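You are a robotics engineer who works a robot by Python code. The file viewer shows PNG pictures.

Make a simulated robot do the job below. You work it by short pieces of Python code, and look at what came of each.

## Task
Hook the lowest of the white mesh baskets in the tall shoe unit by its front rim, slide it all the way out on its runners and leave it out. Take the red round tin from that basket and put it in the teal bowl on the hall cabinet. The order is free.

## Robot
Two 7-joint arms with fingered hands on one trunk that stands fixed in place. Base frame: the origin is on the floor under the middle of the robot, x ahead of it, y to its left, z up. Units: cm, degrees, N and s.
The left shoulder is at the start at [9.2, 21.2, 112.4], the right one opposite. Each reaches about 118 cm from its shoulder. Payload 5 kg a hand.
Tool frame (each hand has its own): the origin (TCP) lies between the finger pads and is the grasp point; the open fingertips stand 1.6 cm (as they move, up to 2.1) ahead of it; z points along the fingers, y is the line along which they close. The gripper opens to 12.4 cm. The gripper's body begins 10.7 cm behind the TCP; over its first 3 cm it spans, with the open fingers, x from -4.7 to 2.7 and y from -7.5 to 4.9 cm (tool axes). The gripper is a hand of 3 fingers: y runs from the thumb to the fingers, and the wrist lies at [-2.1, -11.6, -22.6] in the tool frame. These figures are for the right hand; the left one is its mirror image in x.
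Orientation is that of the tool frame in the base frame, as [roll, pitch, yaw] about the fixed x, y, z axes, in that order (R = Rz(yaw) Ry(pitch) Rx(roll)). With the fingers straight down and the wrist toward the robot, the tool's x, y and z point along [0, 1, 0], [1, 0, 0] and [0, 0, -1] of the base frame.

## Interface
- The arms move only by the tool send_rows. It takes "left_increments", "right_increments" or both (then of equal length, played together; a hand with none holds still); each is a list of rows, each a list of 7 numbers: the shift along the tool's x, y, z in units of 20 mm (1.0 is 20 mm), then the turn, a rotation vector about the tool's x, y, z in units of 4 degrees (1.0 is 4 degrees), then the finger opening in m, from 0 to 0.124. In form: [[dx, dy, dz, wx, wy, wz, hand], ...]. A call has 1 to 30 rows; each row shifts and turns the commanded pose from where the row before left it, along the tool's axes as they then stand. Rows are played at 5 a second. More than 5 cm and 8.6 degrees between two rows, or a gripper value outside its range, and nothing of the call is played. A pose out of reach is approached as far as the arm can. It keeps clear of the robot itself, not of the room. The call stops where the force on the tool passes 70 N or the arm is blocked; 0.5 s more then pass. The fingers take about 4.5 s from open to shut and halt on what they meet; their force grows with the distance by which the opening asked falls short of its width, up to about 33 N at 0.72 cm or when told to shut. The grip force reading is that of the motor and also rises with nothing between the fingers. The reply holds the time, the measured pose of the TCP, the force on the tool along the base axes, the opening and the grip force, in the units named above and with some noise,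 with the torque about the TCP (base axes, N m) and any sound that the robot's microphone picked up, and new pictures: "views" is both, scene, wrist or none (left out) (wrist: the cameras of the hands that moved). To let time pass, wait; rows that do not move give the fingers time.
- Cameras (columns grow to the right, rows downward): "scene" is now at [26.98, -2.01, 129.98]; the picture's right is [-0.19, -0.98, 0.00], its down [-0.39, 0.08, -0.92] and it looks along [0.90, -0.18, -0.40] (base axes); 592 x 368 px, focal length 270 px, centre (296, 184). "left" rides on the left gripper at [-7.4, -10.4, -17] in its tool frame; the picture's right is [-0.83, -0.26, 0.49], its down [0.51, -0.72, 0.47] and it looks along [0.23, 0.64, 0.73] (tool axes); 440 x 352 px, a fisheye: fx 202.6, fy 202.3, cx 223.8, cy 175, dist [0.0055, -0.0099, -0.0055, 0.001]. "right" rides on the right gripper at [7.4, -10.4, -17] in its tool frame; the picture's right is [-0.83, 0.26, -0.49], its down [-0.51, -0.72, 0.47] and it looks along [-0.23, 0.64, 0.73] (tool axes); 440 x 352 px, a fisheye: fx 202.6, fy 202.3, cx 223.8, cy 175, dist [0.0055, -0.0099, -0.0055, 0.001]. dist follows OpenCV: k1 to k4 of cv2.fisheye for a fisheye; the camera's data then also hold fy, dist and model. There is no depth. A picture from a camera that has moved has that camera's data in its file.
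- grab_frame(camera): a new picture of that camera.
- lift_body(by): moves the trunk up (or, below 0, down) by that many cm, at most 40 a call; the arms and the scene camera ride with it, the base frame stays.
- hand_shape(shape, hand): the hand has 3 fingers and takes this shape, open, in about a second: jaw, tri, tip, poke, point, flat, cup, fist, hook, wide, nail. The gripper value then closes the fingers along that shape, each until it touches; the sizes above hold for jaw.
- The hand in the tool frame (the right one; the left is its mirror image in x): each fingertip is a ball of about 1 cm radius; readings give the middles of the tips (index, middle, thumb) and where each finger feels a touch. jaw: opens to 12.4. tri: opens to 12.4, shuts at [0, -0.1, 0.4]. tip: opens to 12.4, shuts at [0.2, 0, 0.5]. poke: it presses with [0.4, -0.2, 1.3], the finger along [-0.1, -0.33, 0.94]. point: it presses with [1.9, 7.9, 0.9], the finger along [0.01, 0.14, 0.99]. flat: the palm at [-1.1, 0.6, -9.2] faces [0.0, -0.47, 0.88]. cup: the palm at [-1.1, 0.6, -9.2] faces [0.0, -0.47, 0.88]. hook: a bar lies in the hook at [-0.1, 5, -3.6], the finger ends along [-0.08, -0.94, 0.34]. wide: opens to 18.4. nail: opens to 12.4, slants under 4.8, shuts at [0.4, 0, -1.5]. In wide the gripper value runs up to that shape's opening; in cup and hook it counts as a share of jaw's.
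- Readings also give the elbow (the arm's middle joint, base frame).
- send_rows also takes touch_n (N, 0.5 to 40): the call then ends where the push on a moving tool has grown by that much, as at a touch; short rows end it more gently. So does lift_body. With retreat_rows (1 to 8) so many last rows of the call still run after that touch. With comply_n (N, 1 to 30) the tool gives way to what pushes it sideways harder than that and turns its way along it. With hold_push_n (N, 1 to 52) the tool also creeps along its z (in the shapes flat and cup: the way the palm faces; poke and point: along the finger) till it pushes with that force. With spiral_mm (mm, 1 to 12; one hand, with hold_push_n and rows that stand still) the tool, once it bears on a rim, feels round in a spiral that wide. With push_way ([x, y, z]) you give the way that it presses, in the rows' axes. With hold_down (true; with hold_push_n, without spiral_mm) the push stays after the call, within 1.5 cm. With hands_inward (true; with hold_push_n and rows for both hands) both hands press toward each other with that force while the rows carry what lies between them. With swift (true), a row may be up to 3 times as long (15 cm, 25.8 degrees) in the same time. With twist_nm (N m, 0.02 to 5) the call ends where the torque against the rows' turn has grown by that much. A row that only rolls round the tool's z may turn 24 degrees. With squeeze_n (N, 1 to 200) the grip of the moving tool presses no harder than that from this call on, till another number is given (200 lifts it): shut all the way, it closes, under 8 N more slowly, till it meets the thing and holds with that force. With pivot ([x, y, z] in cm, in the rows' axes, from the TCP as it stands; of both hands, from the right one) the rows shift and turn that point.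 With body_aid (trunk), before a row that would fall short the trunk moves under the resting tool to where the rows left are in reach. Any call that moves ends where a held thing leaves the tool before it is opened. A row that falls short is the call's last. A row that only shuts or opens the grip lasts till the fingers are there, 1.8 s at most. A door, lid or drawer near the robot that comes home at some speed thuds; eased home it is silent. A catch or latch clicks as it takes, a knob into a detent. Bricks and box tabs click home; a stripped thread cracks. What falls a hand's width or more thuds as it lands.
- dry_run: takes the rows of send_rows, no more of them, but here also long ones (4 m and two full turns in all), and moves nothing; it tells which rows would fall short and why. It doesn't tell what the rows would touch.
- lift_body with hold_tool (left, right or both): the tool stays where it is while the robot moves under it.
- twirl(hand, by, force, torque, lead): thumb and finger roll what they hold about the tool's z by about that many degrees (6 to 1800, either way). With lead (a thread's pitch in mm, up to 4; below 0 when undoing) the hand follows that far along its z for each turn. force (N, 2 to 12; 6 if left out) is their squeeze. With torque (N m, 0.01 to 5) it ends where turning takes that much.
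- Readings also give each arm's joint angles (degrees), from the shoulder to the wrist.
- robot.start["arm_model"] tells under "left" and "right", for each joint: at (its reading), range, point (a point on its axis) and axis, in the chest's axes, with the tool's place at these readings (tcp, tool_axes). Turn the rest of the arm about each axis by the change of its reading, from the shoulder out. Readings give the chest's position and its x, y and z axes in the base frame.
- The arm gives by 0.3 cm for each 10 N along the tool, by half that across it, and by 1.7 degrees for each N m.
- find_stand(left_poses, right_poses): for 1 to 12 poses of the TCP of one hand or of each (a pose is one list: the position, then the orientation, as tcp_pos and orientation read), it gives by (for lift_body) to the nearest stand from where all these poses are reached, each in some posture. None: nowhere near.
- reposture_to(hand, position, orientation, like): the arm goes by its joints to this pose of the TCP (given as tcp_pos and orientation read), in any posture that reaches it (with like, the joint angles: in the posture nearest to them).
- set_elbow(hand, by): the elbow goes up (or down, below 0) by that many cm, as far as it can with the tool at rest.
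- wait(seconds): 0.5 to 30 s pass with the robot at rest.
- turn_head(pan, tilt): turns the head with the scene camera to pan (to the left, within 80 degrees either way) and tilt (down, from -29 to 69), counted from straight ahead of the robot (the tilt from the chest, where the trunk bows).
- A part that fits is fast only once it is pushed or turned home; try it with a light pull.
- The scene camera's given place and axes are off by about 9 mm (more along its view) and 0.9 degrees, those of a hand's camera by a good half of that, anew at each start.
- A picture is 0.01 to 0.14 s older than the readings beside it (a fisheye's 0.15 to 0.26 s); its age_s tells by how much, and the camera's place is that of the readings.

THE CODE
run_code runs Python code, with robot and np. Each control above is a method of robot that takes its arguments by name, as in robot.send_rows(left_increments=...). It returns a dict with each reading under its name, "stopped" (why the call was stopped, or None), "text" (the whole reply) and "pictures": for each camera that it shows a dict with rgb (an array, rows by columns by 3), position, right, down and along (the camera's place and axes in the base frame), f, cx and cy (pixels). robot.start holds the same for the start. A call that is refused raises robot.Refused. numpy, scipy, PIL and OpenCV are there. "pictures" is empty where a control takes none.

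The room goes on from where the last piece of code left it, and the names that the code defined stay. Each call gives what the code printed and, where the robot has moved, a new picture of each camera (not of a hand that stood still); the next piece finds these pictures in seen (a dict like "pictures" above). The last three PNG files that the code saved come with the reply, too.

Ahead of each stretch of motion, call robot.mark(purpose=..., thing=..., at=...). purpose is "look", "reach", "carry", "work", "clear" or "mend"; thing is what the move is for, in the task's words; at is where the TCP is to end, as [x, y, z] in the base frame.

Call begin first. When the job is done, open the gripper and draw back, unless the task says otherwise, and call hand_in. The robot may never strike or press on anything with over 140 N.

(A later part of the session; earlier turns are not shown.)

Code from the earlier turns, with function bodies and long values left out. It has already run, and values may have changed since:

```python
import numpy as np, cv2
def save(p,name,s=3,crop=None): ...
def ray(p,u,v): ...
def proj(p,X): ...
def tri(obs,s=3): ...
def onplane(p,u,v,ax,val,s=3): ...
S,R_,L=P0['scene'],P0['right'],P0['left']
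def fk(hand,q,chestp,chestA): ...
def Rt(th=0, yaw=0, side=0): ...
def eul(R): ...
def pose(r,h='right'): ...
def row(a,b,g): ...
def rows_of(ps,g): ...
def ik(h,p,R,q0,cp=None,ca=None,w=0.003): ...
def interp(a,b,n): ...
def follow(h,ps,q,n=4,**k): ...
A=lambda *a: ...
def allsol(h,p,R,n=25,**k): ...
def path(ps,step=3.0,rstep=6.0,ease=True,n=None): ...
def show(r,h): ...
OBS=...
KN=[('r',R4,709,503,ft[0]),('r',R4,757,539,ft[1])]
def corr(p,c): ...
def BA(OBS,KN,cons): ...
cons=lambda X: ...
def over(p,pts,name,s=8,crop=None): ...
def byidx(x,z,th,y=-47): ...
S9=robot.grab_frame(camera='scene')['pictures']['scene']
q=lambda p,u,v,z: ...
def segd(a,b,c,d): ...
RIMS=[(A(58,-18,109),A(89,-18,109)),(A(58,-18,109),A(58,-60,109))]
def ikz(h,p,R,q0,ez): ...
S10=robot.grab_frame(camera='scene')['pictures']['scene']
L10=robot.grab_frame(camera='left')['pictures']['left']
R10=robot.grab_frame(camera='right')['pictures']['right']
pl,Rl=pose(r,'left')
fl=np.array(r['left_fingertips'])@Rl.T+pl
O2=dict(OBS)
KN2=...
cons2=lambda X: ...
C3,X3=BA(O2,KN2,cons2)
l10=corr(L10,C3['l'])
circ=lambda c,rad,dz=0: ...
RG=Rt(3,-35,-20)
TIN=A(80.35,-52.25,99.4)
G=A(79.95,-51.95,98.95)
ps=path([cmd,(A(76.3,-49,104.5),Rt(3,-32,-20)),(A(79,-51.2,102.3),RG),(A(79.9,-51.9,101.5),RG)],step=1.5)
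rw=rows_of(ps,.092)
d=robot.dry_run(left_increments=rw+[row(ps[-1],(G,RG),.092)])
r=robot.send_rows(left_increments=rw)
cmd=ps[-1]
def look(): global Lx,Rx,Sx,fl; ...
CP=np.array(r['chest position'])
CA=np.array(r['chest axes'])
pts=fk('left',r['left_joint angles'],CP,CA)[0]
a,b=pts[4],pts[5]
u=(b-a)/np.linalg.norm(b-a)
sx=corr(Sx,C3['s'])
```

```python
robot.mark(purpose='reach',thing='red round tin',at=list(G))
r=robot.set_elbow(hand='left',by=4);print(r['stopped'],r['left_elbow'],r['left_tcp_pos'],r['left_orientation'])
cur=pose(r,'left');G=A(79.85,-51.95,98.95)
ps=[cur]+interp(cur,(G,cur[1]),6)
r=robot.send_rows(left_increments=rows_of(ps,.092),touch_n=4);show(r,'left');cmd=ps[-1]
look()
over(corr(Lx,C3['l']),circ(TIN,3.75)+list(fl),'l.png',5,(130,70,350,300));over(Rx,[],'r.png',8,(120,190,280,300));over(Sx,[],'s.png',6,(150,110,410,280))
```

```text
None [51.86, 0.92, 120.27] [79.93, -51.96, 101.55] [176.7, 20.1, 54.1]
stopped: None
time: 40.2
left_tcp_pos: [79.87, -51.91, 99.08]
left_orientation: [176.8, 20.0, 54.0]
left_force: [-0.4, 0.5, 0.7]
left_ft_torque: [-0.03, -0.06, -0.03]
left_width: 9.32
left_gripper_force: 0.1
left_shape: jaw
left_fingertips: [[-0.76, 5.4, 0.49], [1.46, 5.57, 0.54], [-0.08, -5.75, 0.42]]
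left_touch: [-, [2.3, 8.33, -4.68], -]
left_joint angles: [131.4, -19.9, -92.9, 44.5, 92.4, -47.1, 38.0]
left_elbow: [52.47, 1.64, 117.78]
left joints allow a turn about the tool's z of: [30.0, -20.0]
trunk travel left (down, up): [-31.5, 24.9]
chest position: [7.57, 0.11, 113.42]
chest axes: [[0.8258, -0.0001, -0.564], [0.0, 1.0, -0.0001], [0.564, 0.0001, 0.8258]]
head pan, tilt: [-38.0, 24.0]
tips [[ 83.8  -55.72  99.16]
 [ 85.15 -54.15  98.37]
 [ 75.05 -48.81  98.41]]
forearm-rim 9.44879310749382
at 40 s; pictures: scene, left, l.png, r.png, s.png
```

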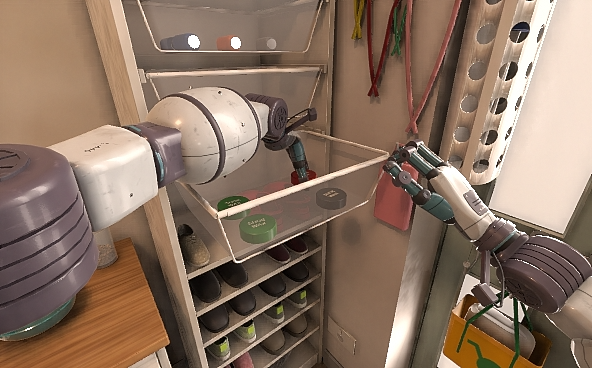

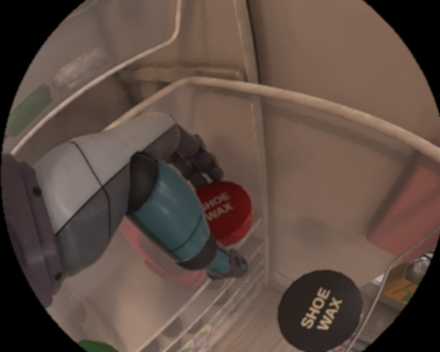

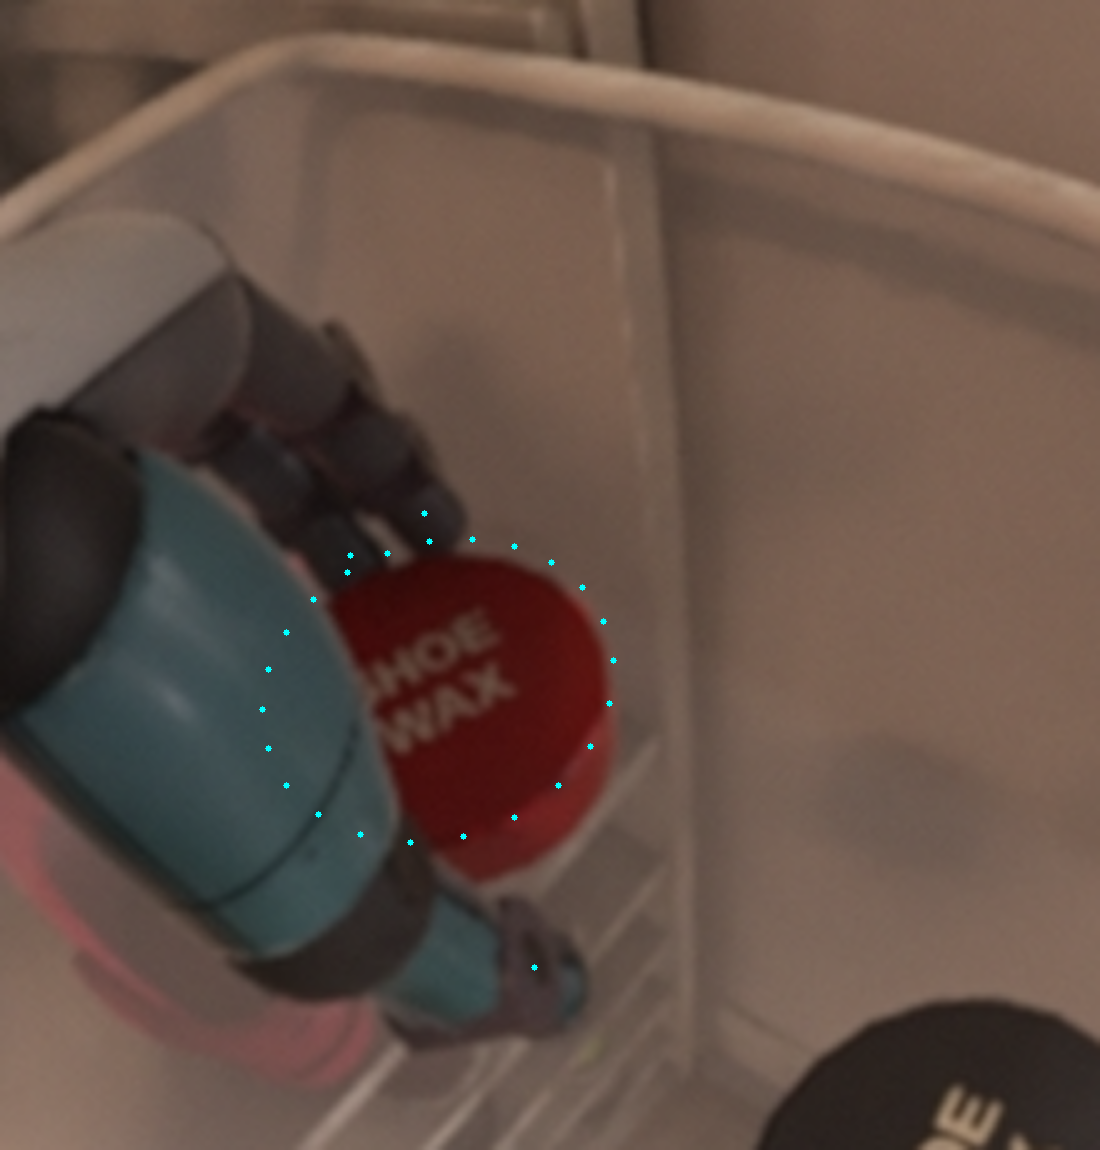

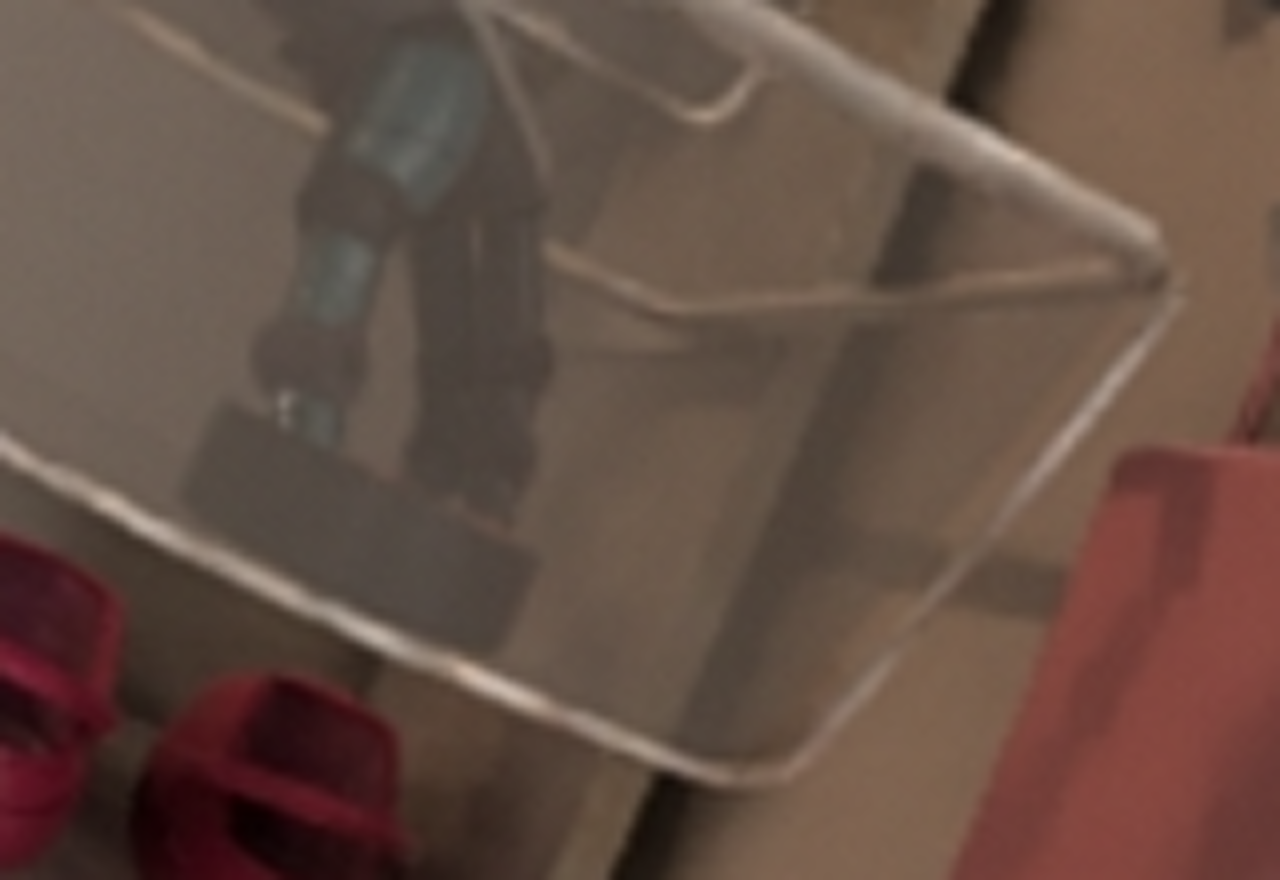

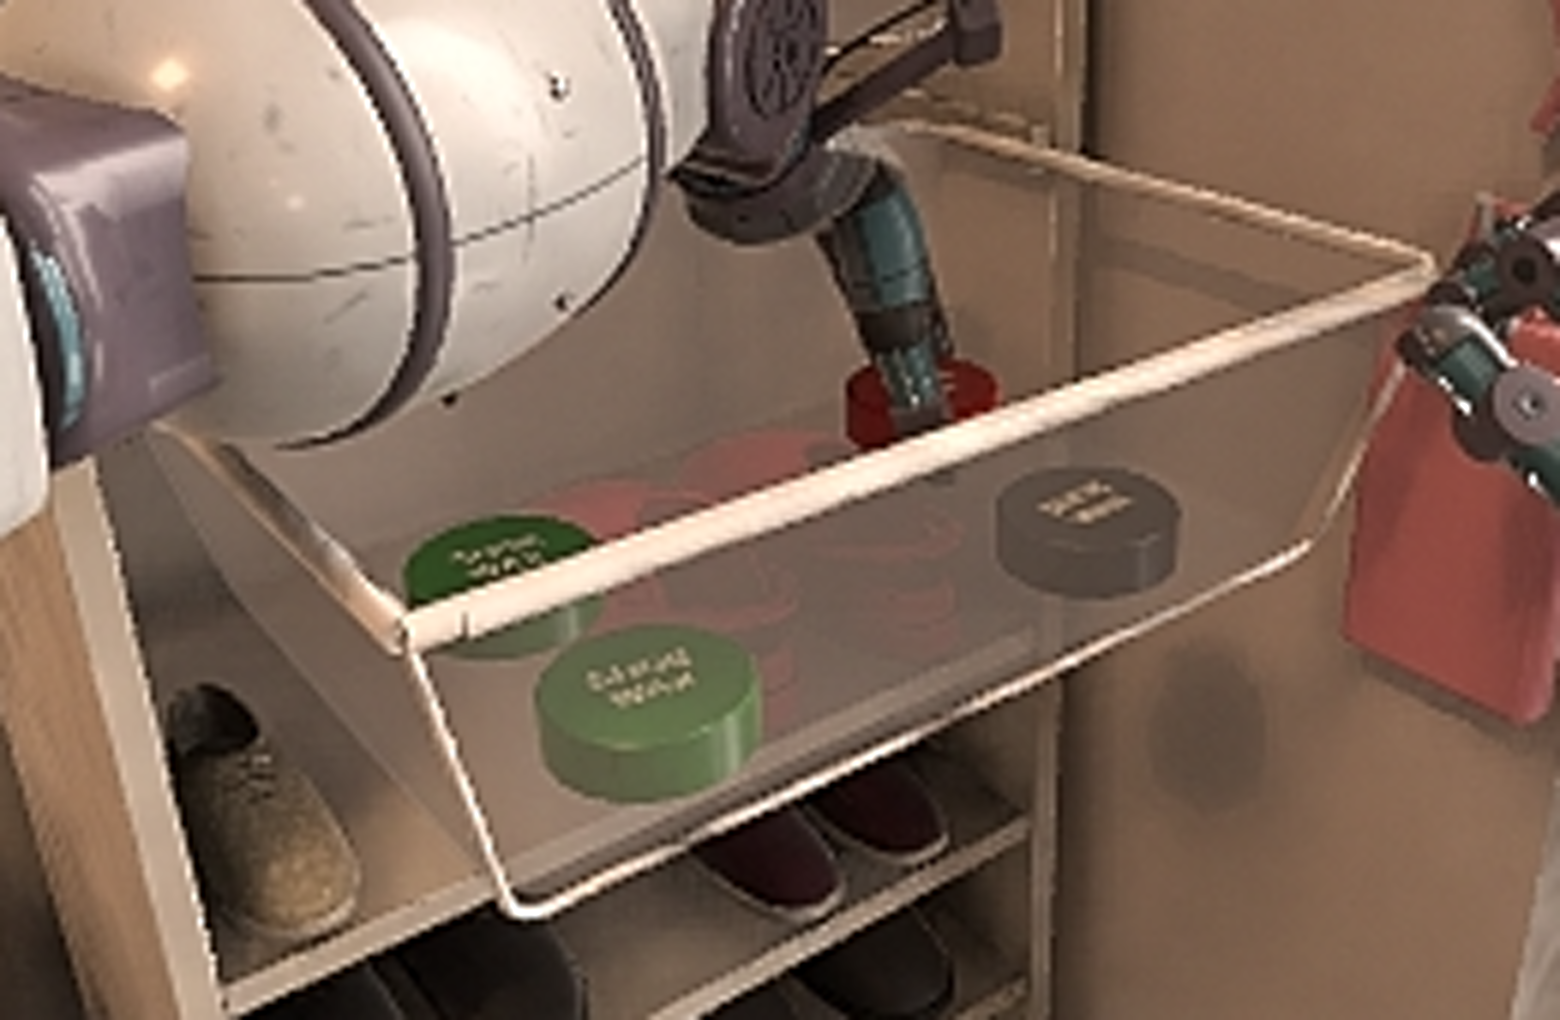

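```python
s_=corr(Sx,C3['s']);print('rim now',onplane(s_,150+402/6,110+634/6,2,109,1),'before',onplane(corr(S9,C3['s']),150+409/6,110+645/6,2,109,1))
ps=[cmd,(cmd[0]+A(-.1,0,-.15),cmd[1]),(cmd[0]+A(-.2,0,-.2),cmd[1])]
rw=rows_of(ps,[.085,.078])+[[0]*6+[0.0]]*3
robot.mark(purpose='reach',thing='red round tin',at=list(ps[-1][0]))
r=robot.send_rows(left_increments=rw,squeeze_n=12);show(r,'left');cmd=ps[-1]
look()
over(corr(Lx,C3['l']),list(fl),'l.png',5,(130,70,350,300));over(Sx,[],'s.png',6,(150,110,410,280))
```

```text
rim now [ 58.33 -17.89 109.  ] before [ 57.92 -17.9  109.  ]
stopped: None
time: 41.7
left_tcp_pos: [79.68, -51.98, 98.91]
left_orientation: [176.8, 20.0, 54.1]
left_force: [0.8, -0.6, -0.3]
left_mean force: [0.31, 0.03, 0.09]
left_ft_torque: [0.03, -0.02, -0.02]
left_width: 6.91
left_gripper_force: 11.2
left_shape: jaw
left_fingertips: [[-0.94, 4.4, 0.49], [1.64, 4.52, 0.55], [0.02, -4.46, 0.37]]
left_touch: [[-0.72, 3.77, 0.4], [1.25, 3.77, 0.48], [0.04, -3.63, 0.42]]
left_joint angles: [131.3, -19.9, -93.0, 44.7, 92.3, -47.1, 38.3]
left_elbow: [52.32, 1.61, 117.64]
left joints allow a turn about the tool's z of: [30.0, -20.0]
trunk travel left (down, up): [-31.5, 24.9]
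chest position: [7.55, 0.1, 113.42]
chest axes: [[0.8258, 0.0, -0.5639], [0.0, 1.0, 0.0], [0.5639, 0.0, 0.8258]]
head pan, tilt: [-38.0, 24.0]
tips [[ 82.69 -55.36  99.  ]
 [ 84.2  -53.48  98.07]
 [ 75.98 -49.54  98.32]]
forearm-rim 9.309544300247188
at 42 s; pictures: scene, left, l.png, s.png
```

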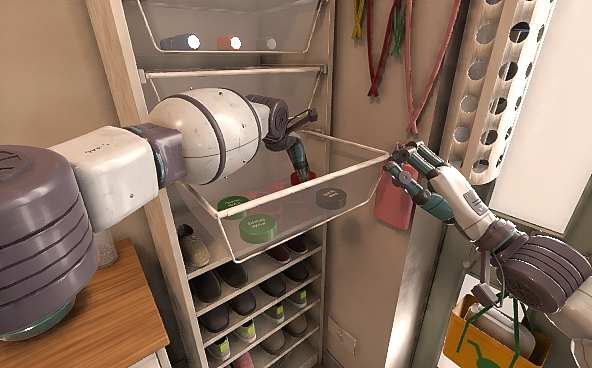

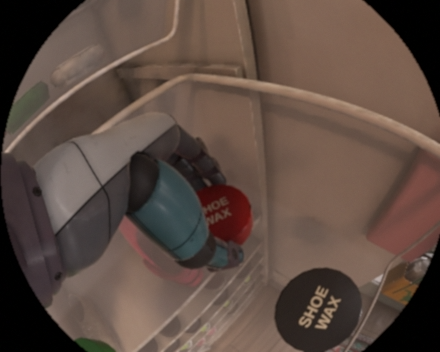

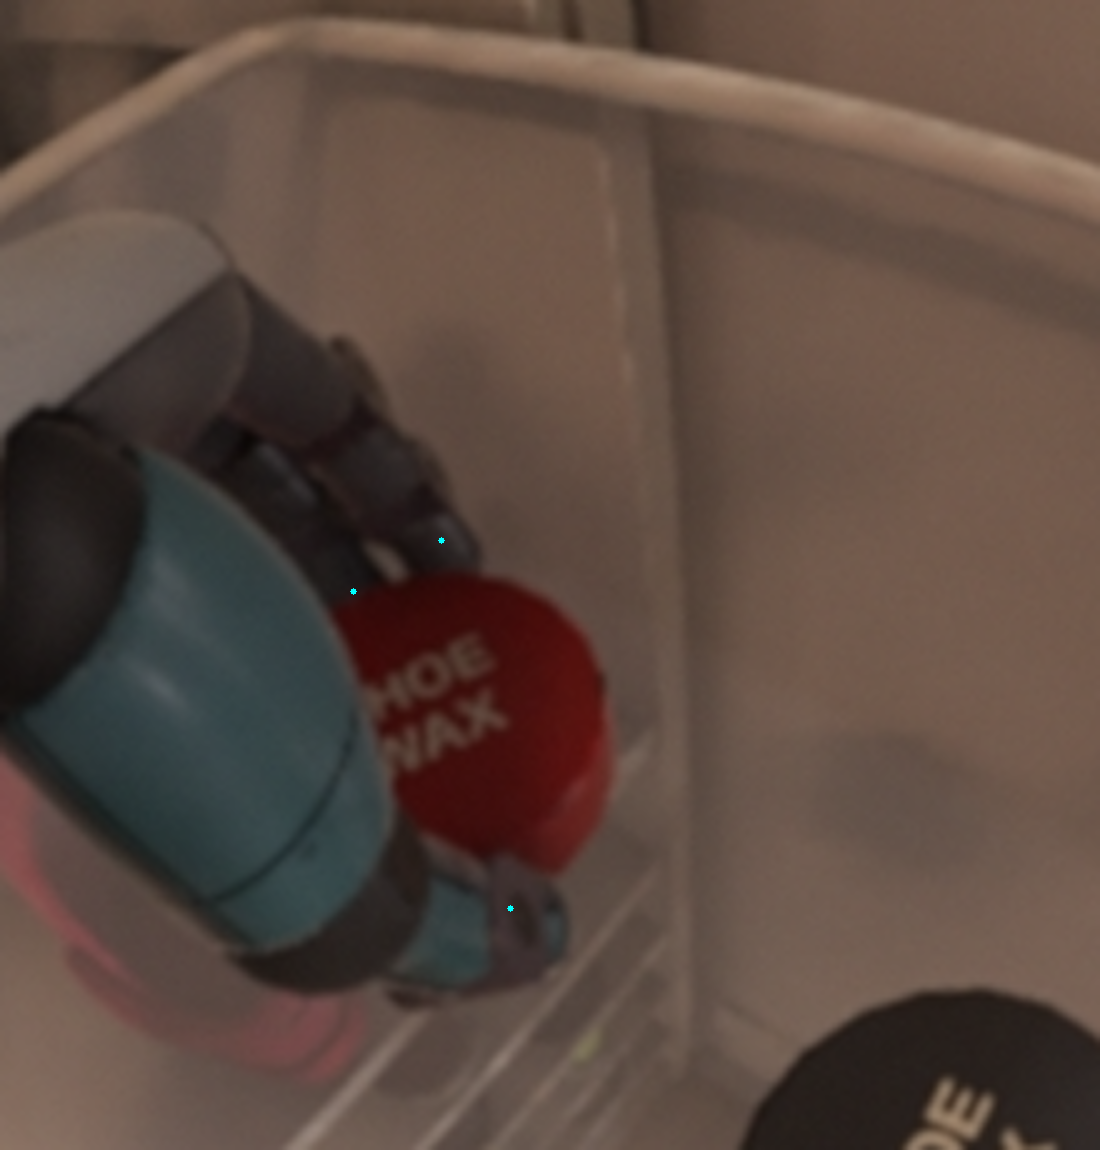

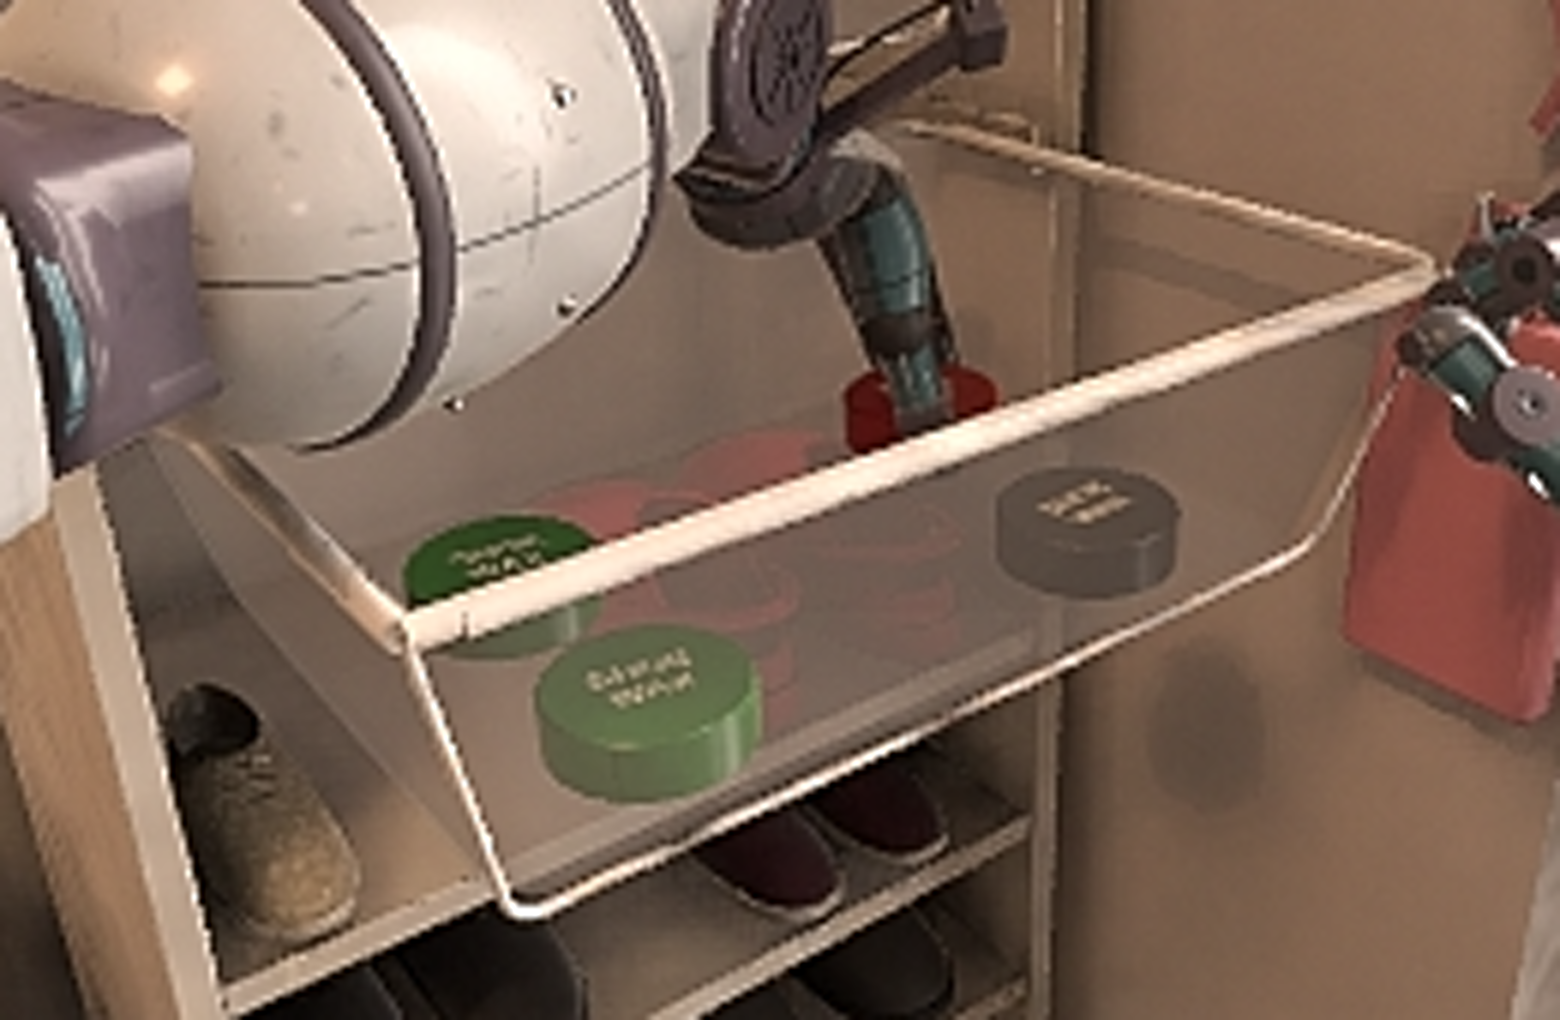

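```python
RGr=cmd[1];Ggr=cmd[0]
ps=path([cmd,(A(79,-51.4,101.7),RGr),(A(76,-49,104.5),RGr),(A(72,-45,111),Rt(3,-31,-20)),(A(70,-38,118),Rt(3,-28,-20))],step=2.0)
rw=rows_of(ps,0.)
d=robot.dry_run(left_increments=rw);print(len(rw),d['text']);assert 'every row' in d['text']
robot.mark(purpose='carry',thing='red round tin',at=[93,13,80.5])
r=robot.send_rows(left_increments=rw);show(r,'left');cmd=ps[-1]
look()
over(corr(Lx,C3['l']),list(fl),'l.png',5,(130,70,350,300));save(Sx,'s.png',3)
# bowl rim fit
save(S,'b.png',12,(160,215,245,285))
```

```text
15 every row is in reach
left fingertips at the last pose, as now bent (base frame): [[73.4, -41.0, 118.3], [74.7, -39.0, 117.4], [66.0, -36.1, 117.6]]
stopped: None
time: 45.2
left_tcp_pos: [70.28, -38.05, 118.19]
left_orientation: [176.9, 20.1, 60.7]
left_force: [0.6, -0.3, 0.0]
left_ft_torque: [-0.02, 0.0, -0.02]
left_width: 6.93
left_gripper_force: 12.3
left_shape: jaw
left_fingertips: [[-0.88, 4.3, 0.58], [1.64, 4.52, 0.55], [0.02, -4.46, 0.37]]
left_touch: [[-0.77, 3.73, 0.46], [1.3, 3.79, 0.54], [0.05, -3.7, 0.5]]
left_joint angles: [149.0, 1.8, -89.5, 80.3, 91.0, -56.9, 63.8]
left_elbow: [52.84, 18.97, 132.53]
left joints allow a turn about the tool's z of: [120.0, -90.0]
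trunk travel left (down, up): [-31.5, 24.9]
chest position: [7.5, 0.03, 113.53]
chest axes: [[0.8262, 0.0, -0.5634], [0.0, 1.0, -0.0001], [0.5634, 0.0001, 0.8262]]
head pan, tilt: [-38.0, 24.0]
tips [[ 73.59 -40.99 118.17]
 [ 74.94 -39.02 117.34]
 [ 66.32 -36.05 117.61]]
forearm-rim 28.333903563907118
at 45 s; pictures: scene, left, l.png, s.png, b.png
```

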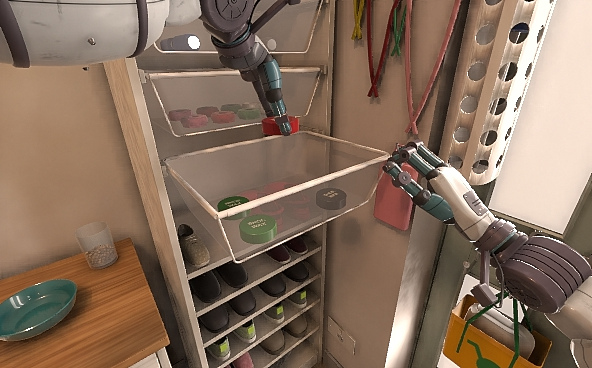

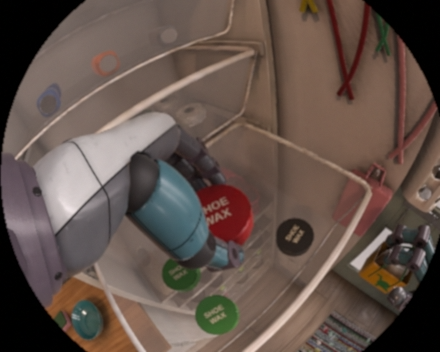

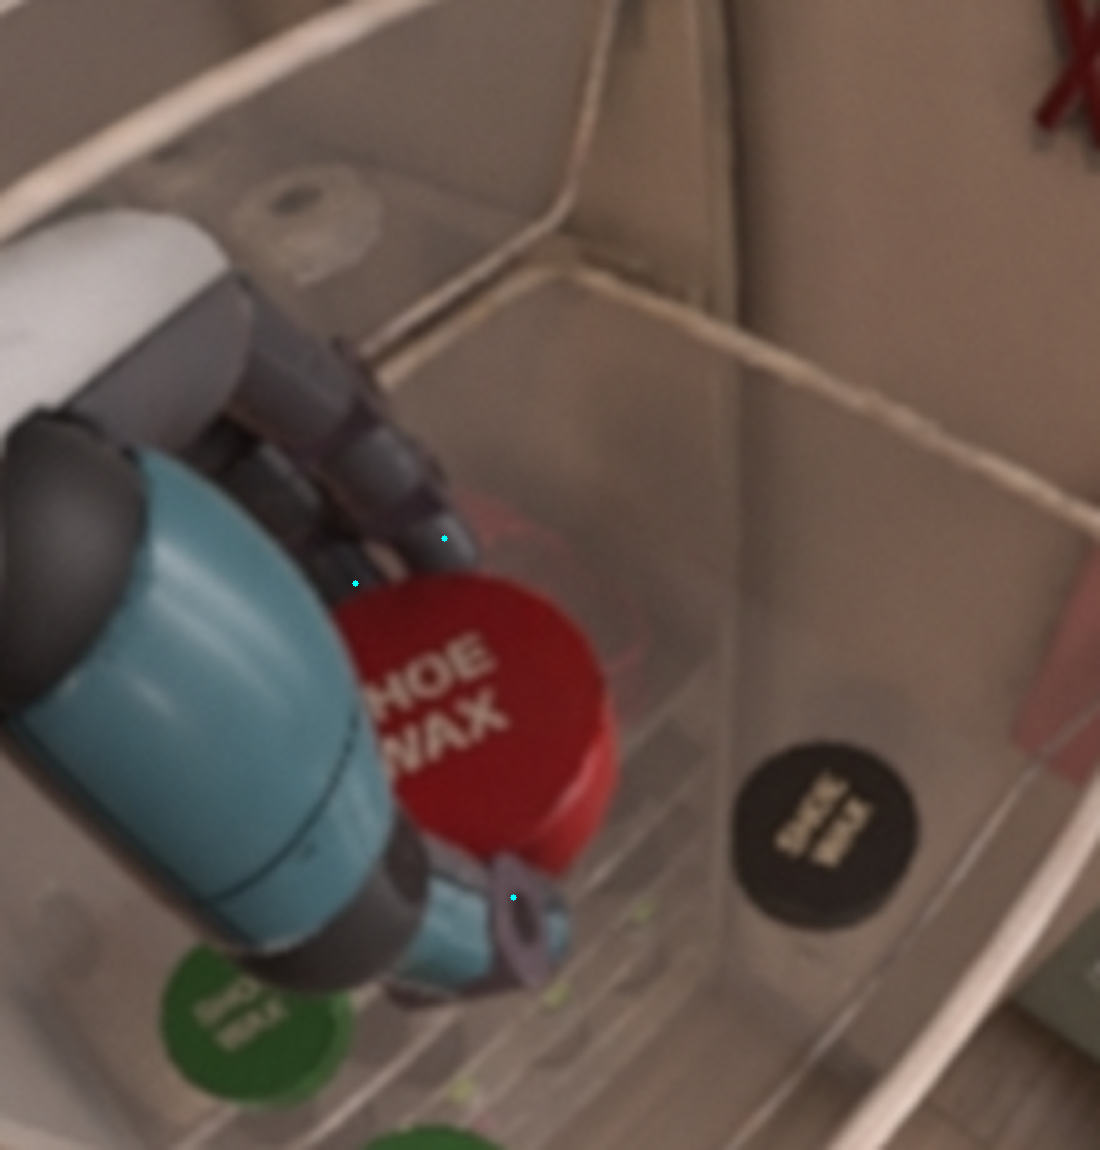

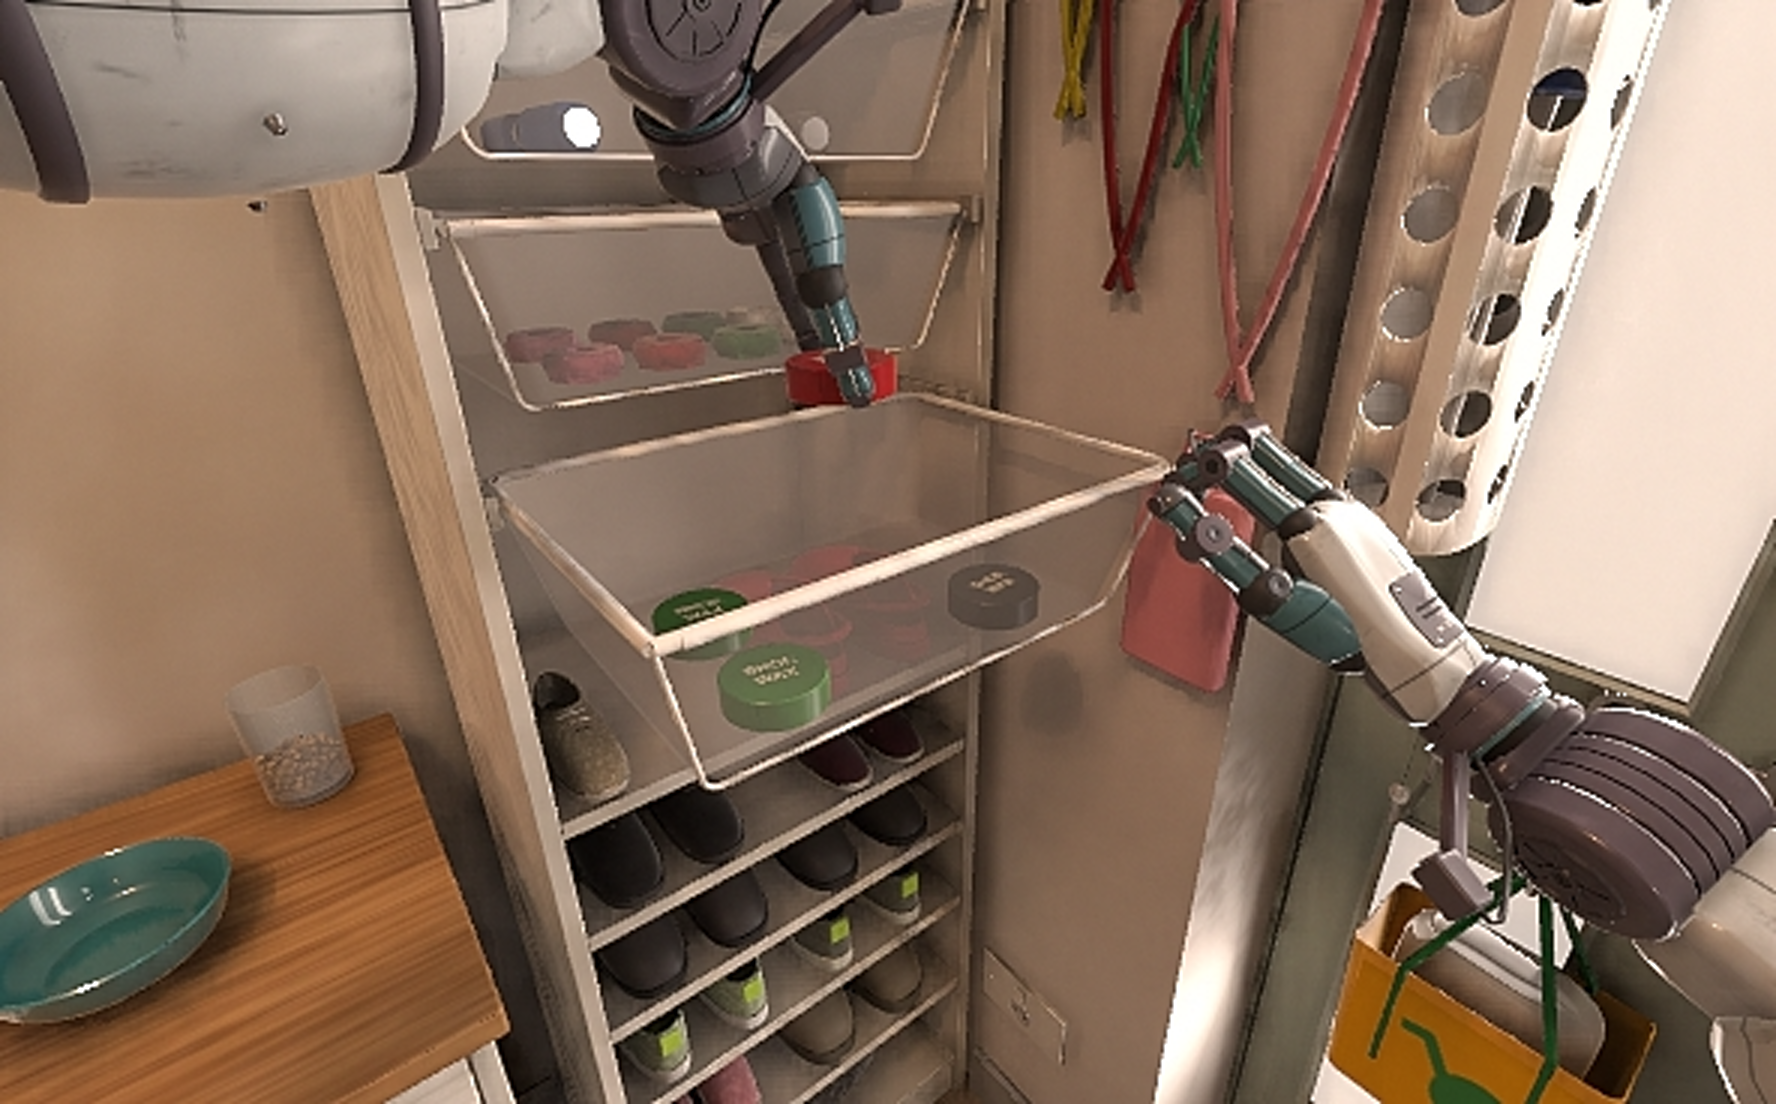

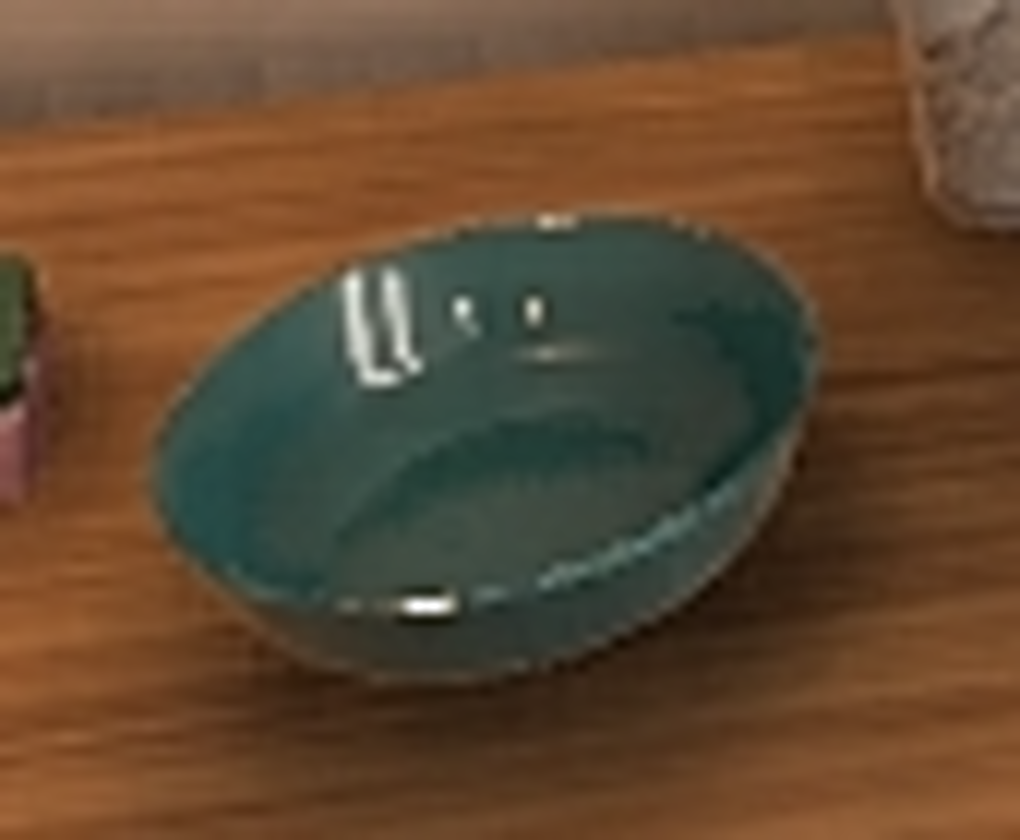

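```python
RB=Rt(3,-10,-20)
ps=path([cmd,(A(70,-13,116),Rt(3,-20,-20)),(A(76,4,107),Rt(3,-13,-20)),(A(89,12,94),RB),(A(92.7,13,87),RB)],step=3.3)
rw=rows_of(ps,0.)
d=robot.dry_run(left_increments=rw+[row(ps[-1],(A(93,13,79.5),RB),0)]);print(len(rw),d['text']);assert 'every row' in d['text']
robot.mark(purpose='carry',thing='red round tin',at=[93,13,80.5])
r=robot.send_rows(left_increments=rw);show(r,'left');cmd=ps[-1]
look()
BW=X3['bowl']
over(corr(Lx,C3['l']),list(fl)+circ(BW,7.7),'l.png',5,(130,100,350,330));over(corr(Sx,C3['s']),circ(BW,7.7),'s.png',6,(0,190,180,368));over(corr(S,C3['s']),circ(BW,7.7),'b.png',10,(160,215,245,285))
```

```text
24 every row is in reach
left fingertips at the last pose, as now bent (base frame): [[97.3, 11.1, 79.8], [97.9, 13.4, 78.9], [88.8, 13.5, 79.1]]
stopped: None
time: 50.3
left_tcp_pos: [93.06, 12.85, 86.99]
left_orientation: [177.0, 19.8, 78.9]
left_force: [0.6, 1.1, -0.8]
left_ft_torque: [-0.01, -0.01, -0.01]
left_width: 6.88
left_gripper_force: 11.9
left_shape: jaw
left_fingertips: [[-0.86, 4.3, 0.51], [1.52, 4.45, 0.49], [0.02, -4.46, 0.37]]
left_touch: [[-0.66, 3.56, 0.37], [1.27, 3.75, 0.53], [-0.03, -3.76, 0.46]]
left_joint angles: [127.0, 42.0, -101.1, 83.6, 84.1, -37.8, 42.1]
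left_elbow: [47.14, 50.35, 113.9]
left joints allow a turn about the tool's z of: [110.0, -150.0]
trunk travel left (down, up): [-31.5, 24.9]
chest position: [7.61, 0.03, 113.71]
chest axes: [[0.8265, 0.0, -0.5629], [0.0, 1.0, -0.0001], [0.5629, 0.0001, 0.8265]]
head pan, tilt: [-38.0, 24.0]
tips [[97.13 11.13 87.01]
 [97.7  13.31 86.23]
 [88.67 13.52 86.42]]
forearm-rim 42.603584745139486
at 50 s; pictures: scene, left, l.png, s.png, b.png
```

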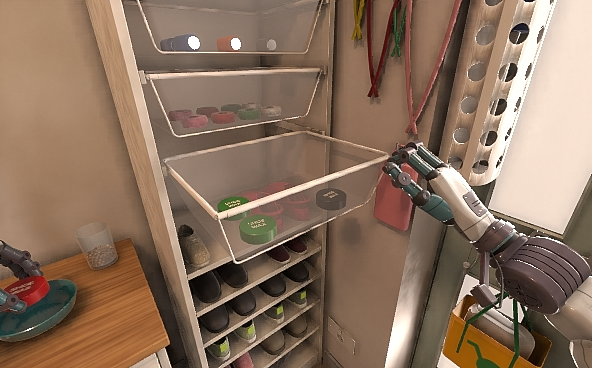

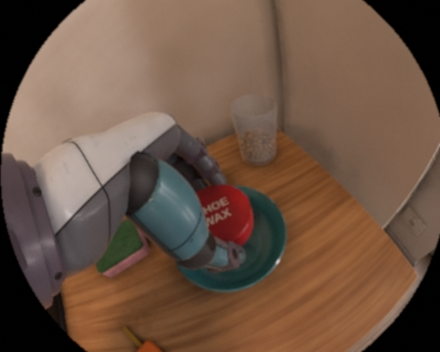

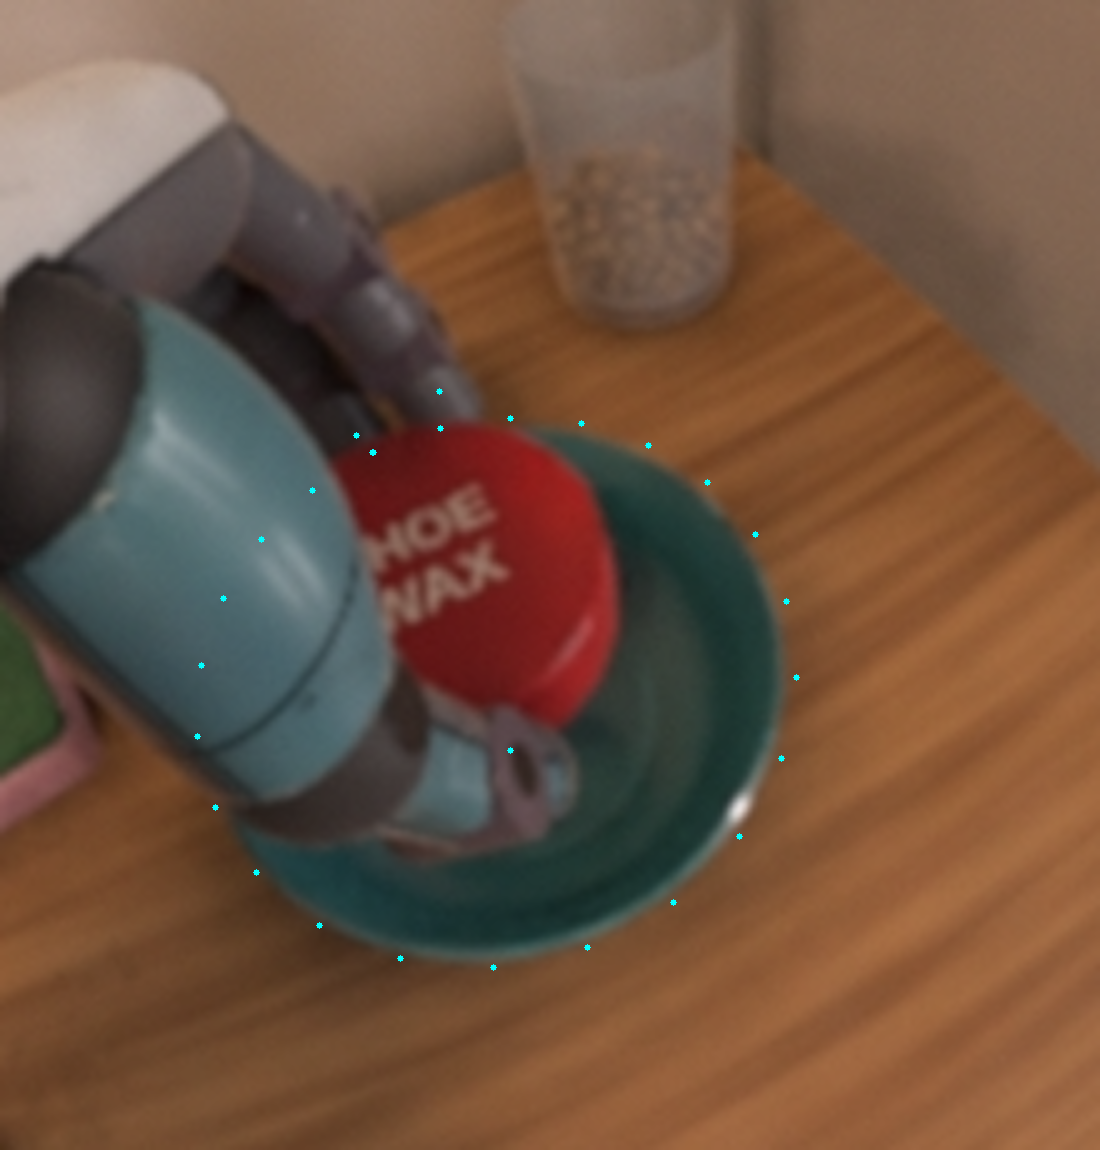

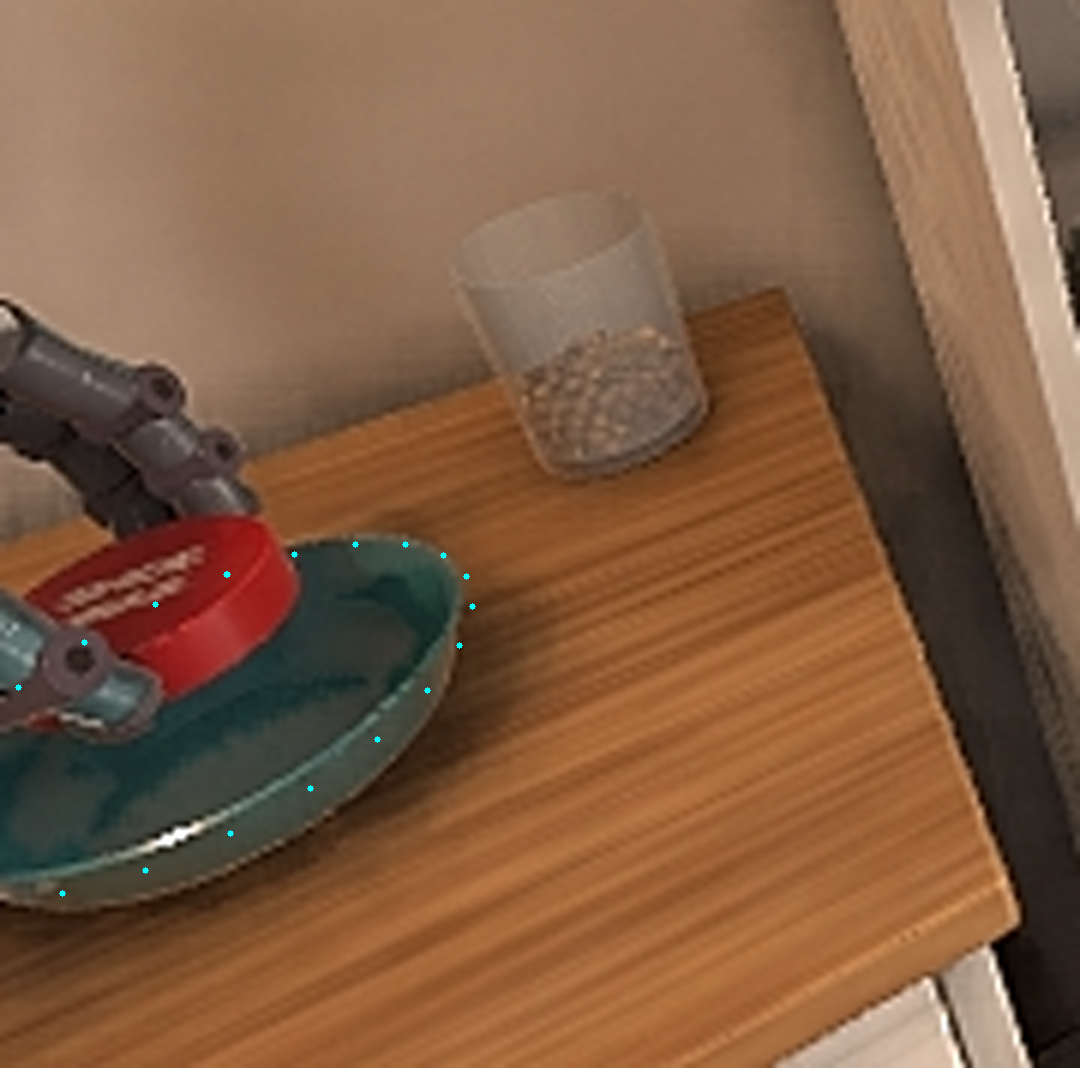

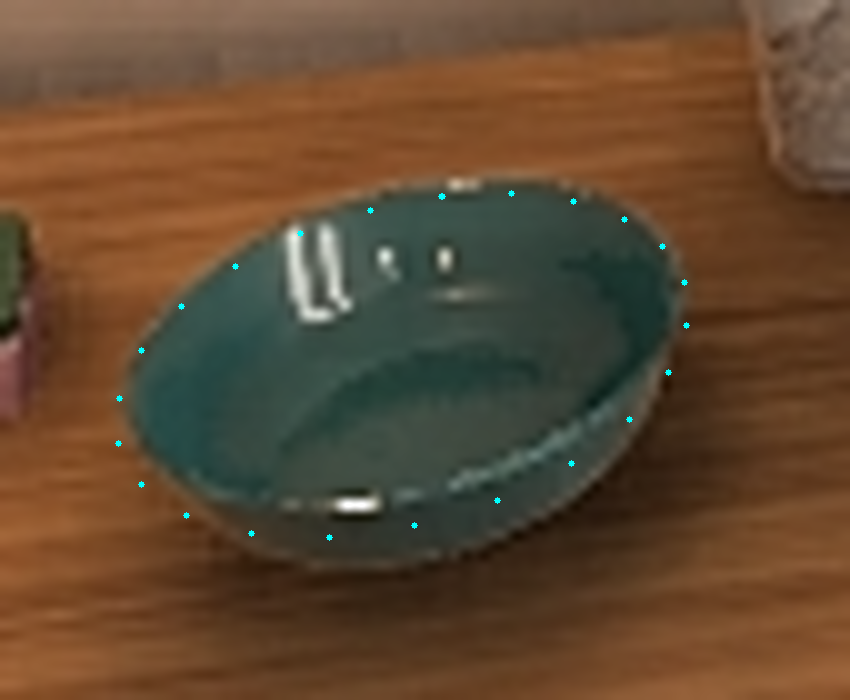

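```python
cur=pose(r,'left')
ps=[cur]+[(A(93.0,13.05,z),cur[1]) for z in (85.5,84,82.8,81.8,81.3,80.9,80.6,80.3,80.0,79.7,79.4,79.1)]
robot.mark(purpose='carry',thing='red round tin',at=[93,13,80])
r=robot.send_rows(left_increments=rows_of(ps,0.),touch_n=3);show(r,'left')
look()
over(corr(Lx,C3['l']),list(fl),'l.png',5,(130,100,350,330));over(Sx,[],'s.png',6,(0,190,180,368))
```

```text
stopped: stopped in row 7 (left hand): the force on the tool changed by as much as was asked; the commanded pose now lies on the row's line, as far along as the tool got
time: 53.6
left_tcp_pos: [92.81, 13.01, 81.57]
left_orientation: [176.6, 19.6, 78.7]
left_force: [-1.6, -0.2, 0.5]
left_ft_torque: [0.02, -0.04, -0.01]
left_width: 6.82
left_gripper_force: 11.8
left_shape: jaw
left_fingertips: [[-0.86, 4.3, 0.51], [1.45, 4.41, 0.49], [0.02, -4.46, 0.37]]
left_touch: [[-0.61, 3.55, 0.45], [1.27, 3.69, 0.53], [-0.05, -3.77, 0.55]]
left_joint angles: [122.9, 41.5, -102.1, 82.5, 80.6, -33.6, 43.2]
left_elbow: [47.39, 50.35, 111.32]
left joints allow a turn about the tool's z of: [100.0, -150.0]
trunk travel left (down, up): [-31.8, 24.6]
chest position: [7.48, -0.02, 113.81]
chest axes: [[0.8279, 0.0, -0.5609], [0.0, 1.0, 0.0], [0.5609, 0.0, 0.8279]]
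head pan, tilt: [-38.0, 24.0]
stopped in row 7 (left hand): the force on the tool changed by as much as was asked; the commanded pose now lies on the row's line, as far along as the tool got
tips [[96.87 11.28 81.62]
 [97.41 13.41 80.87]
 [88.43 13.69 80.97]]
forearm-rim 43.35743030477589
at 54 s; pictures: scene, left, l.png, s.png
```

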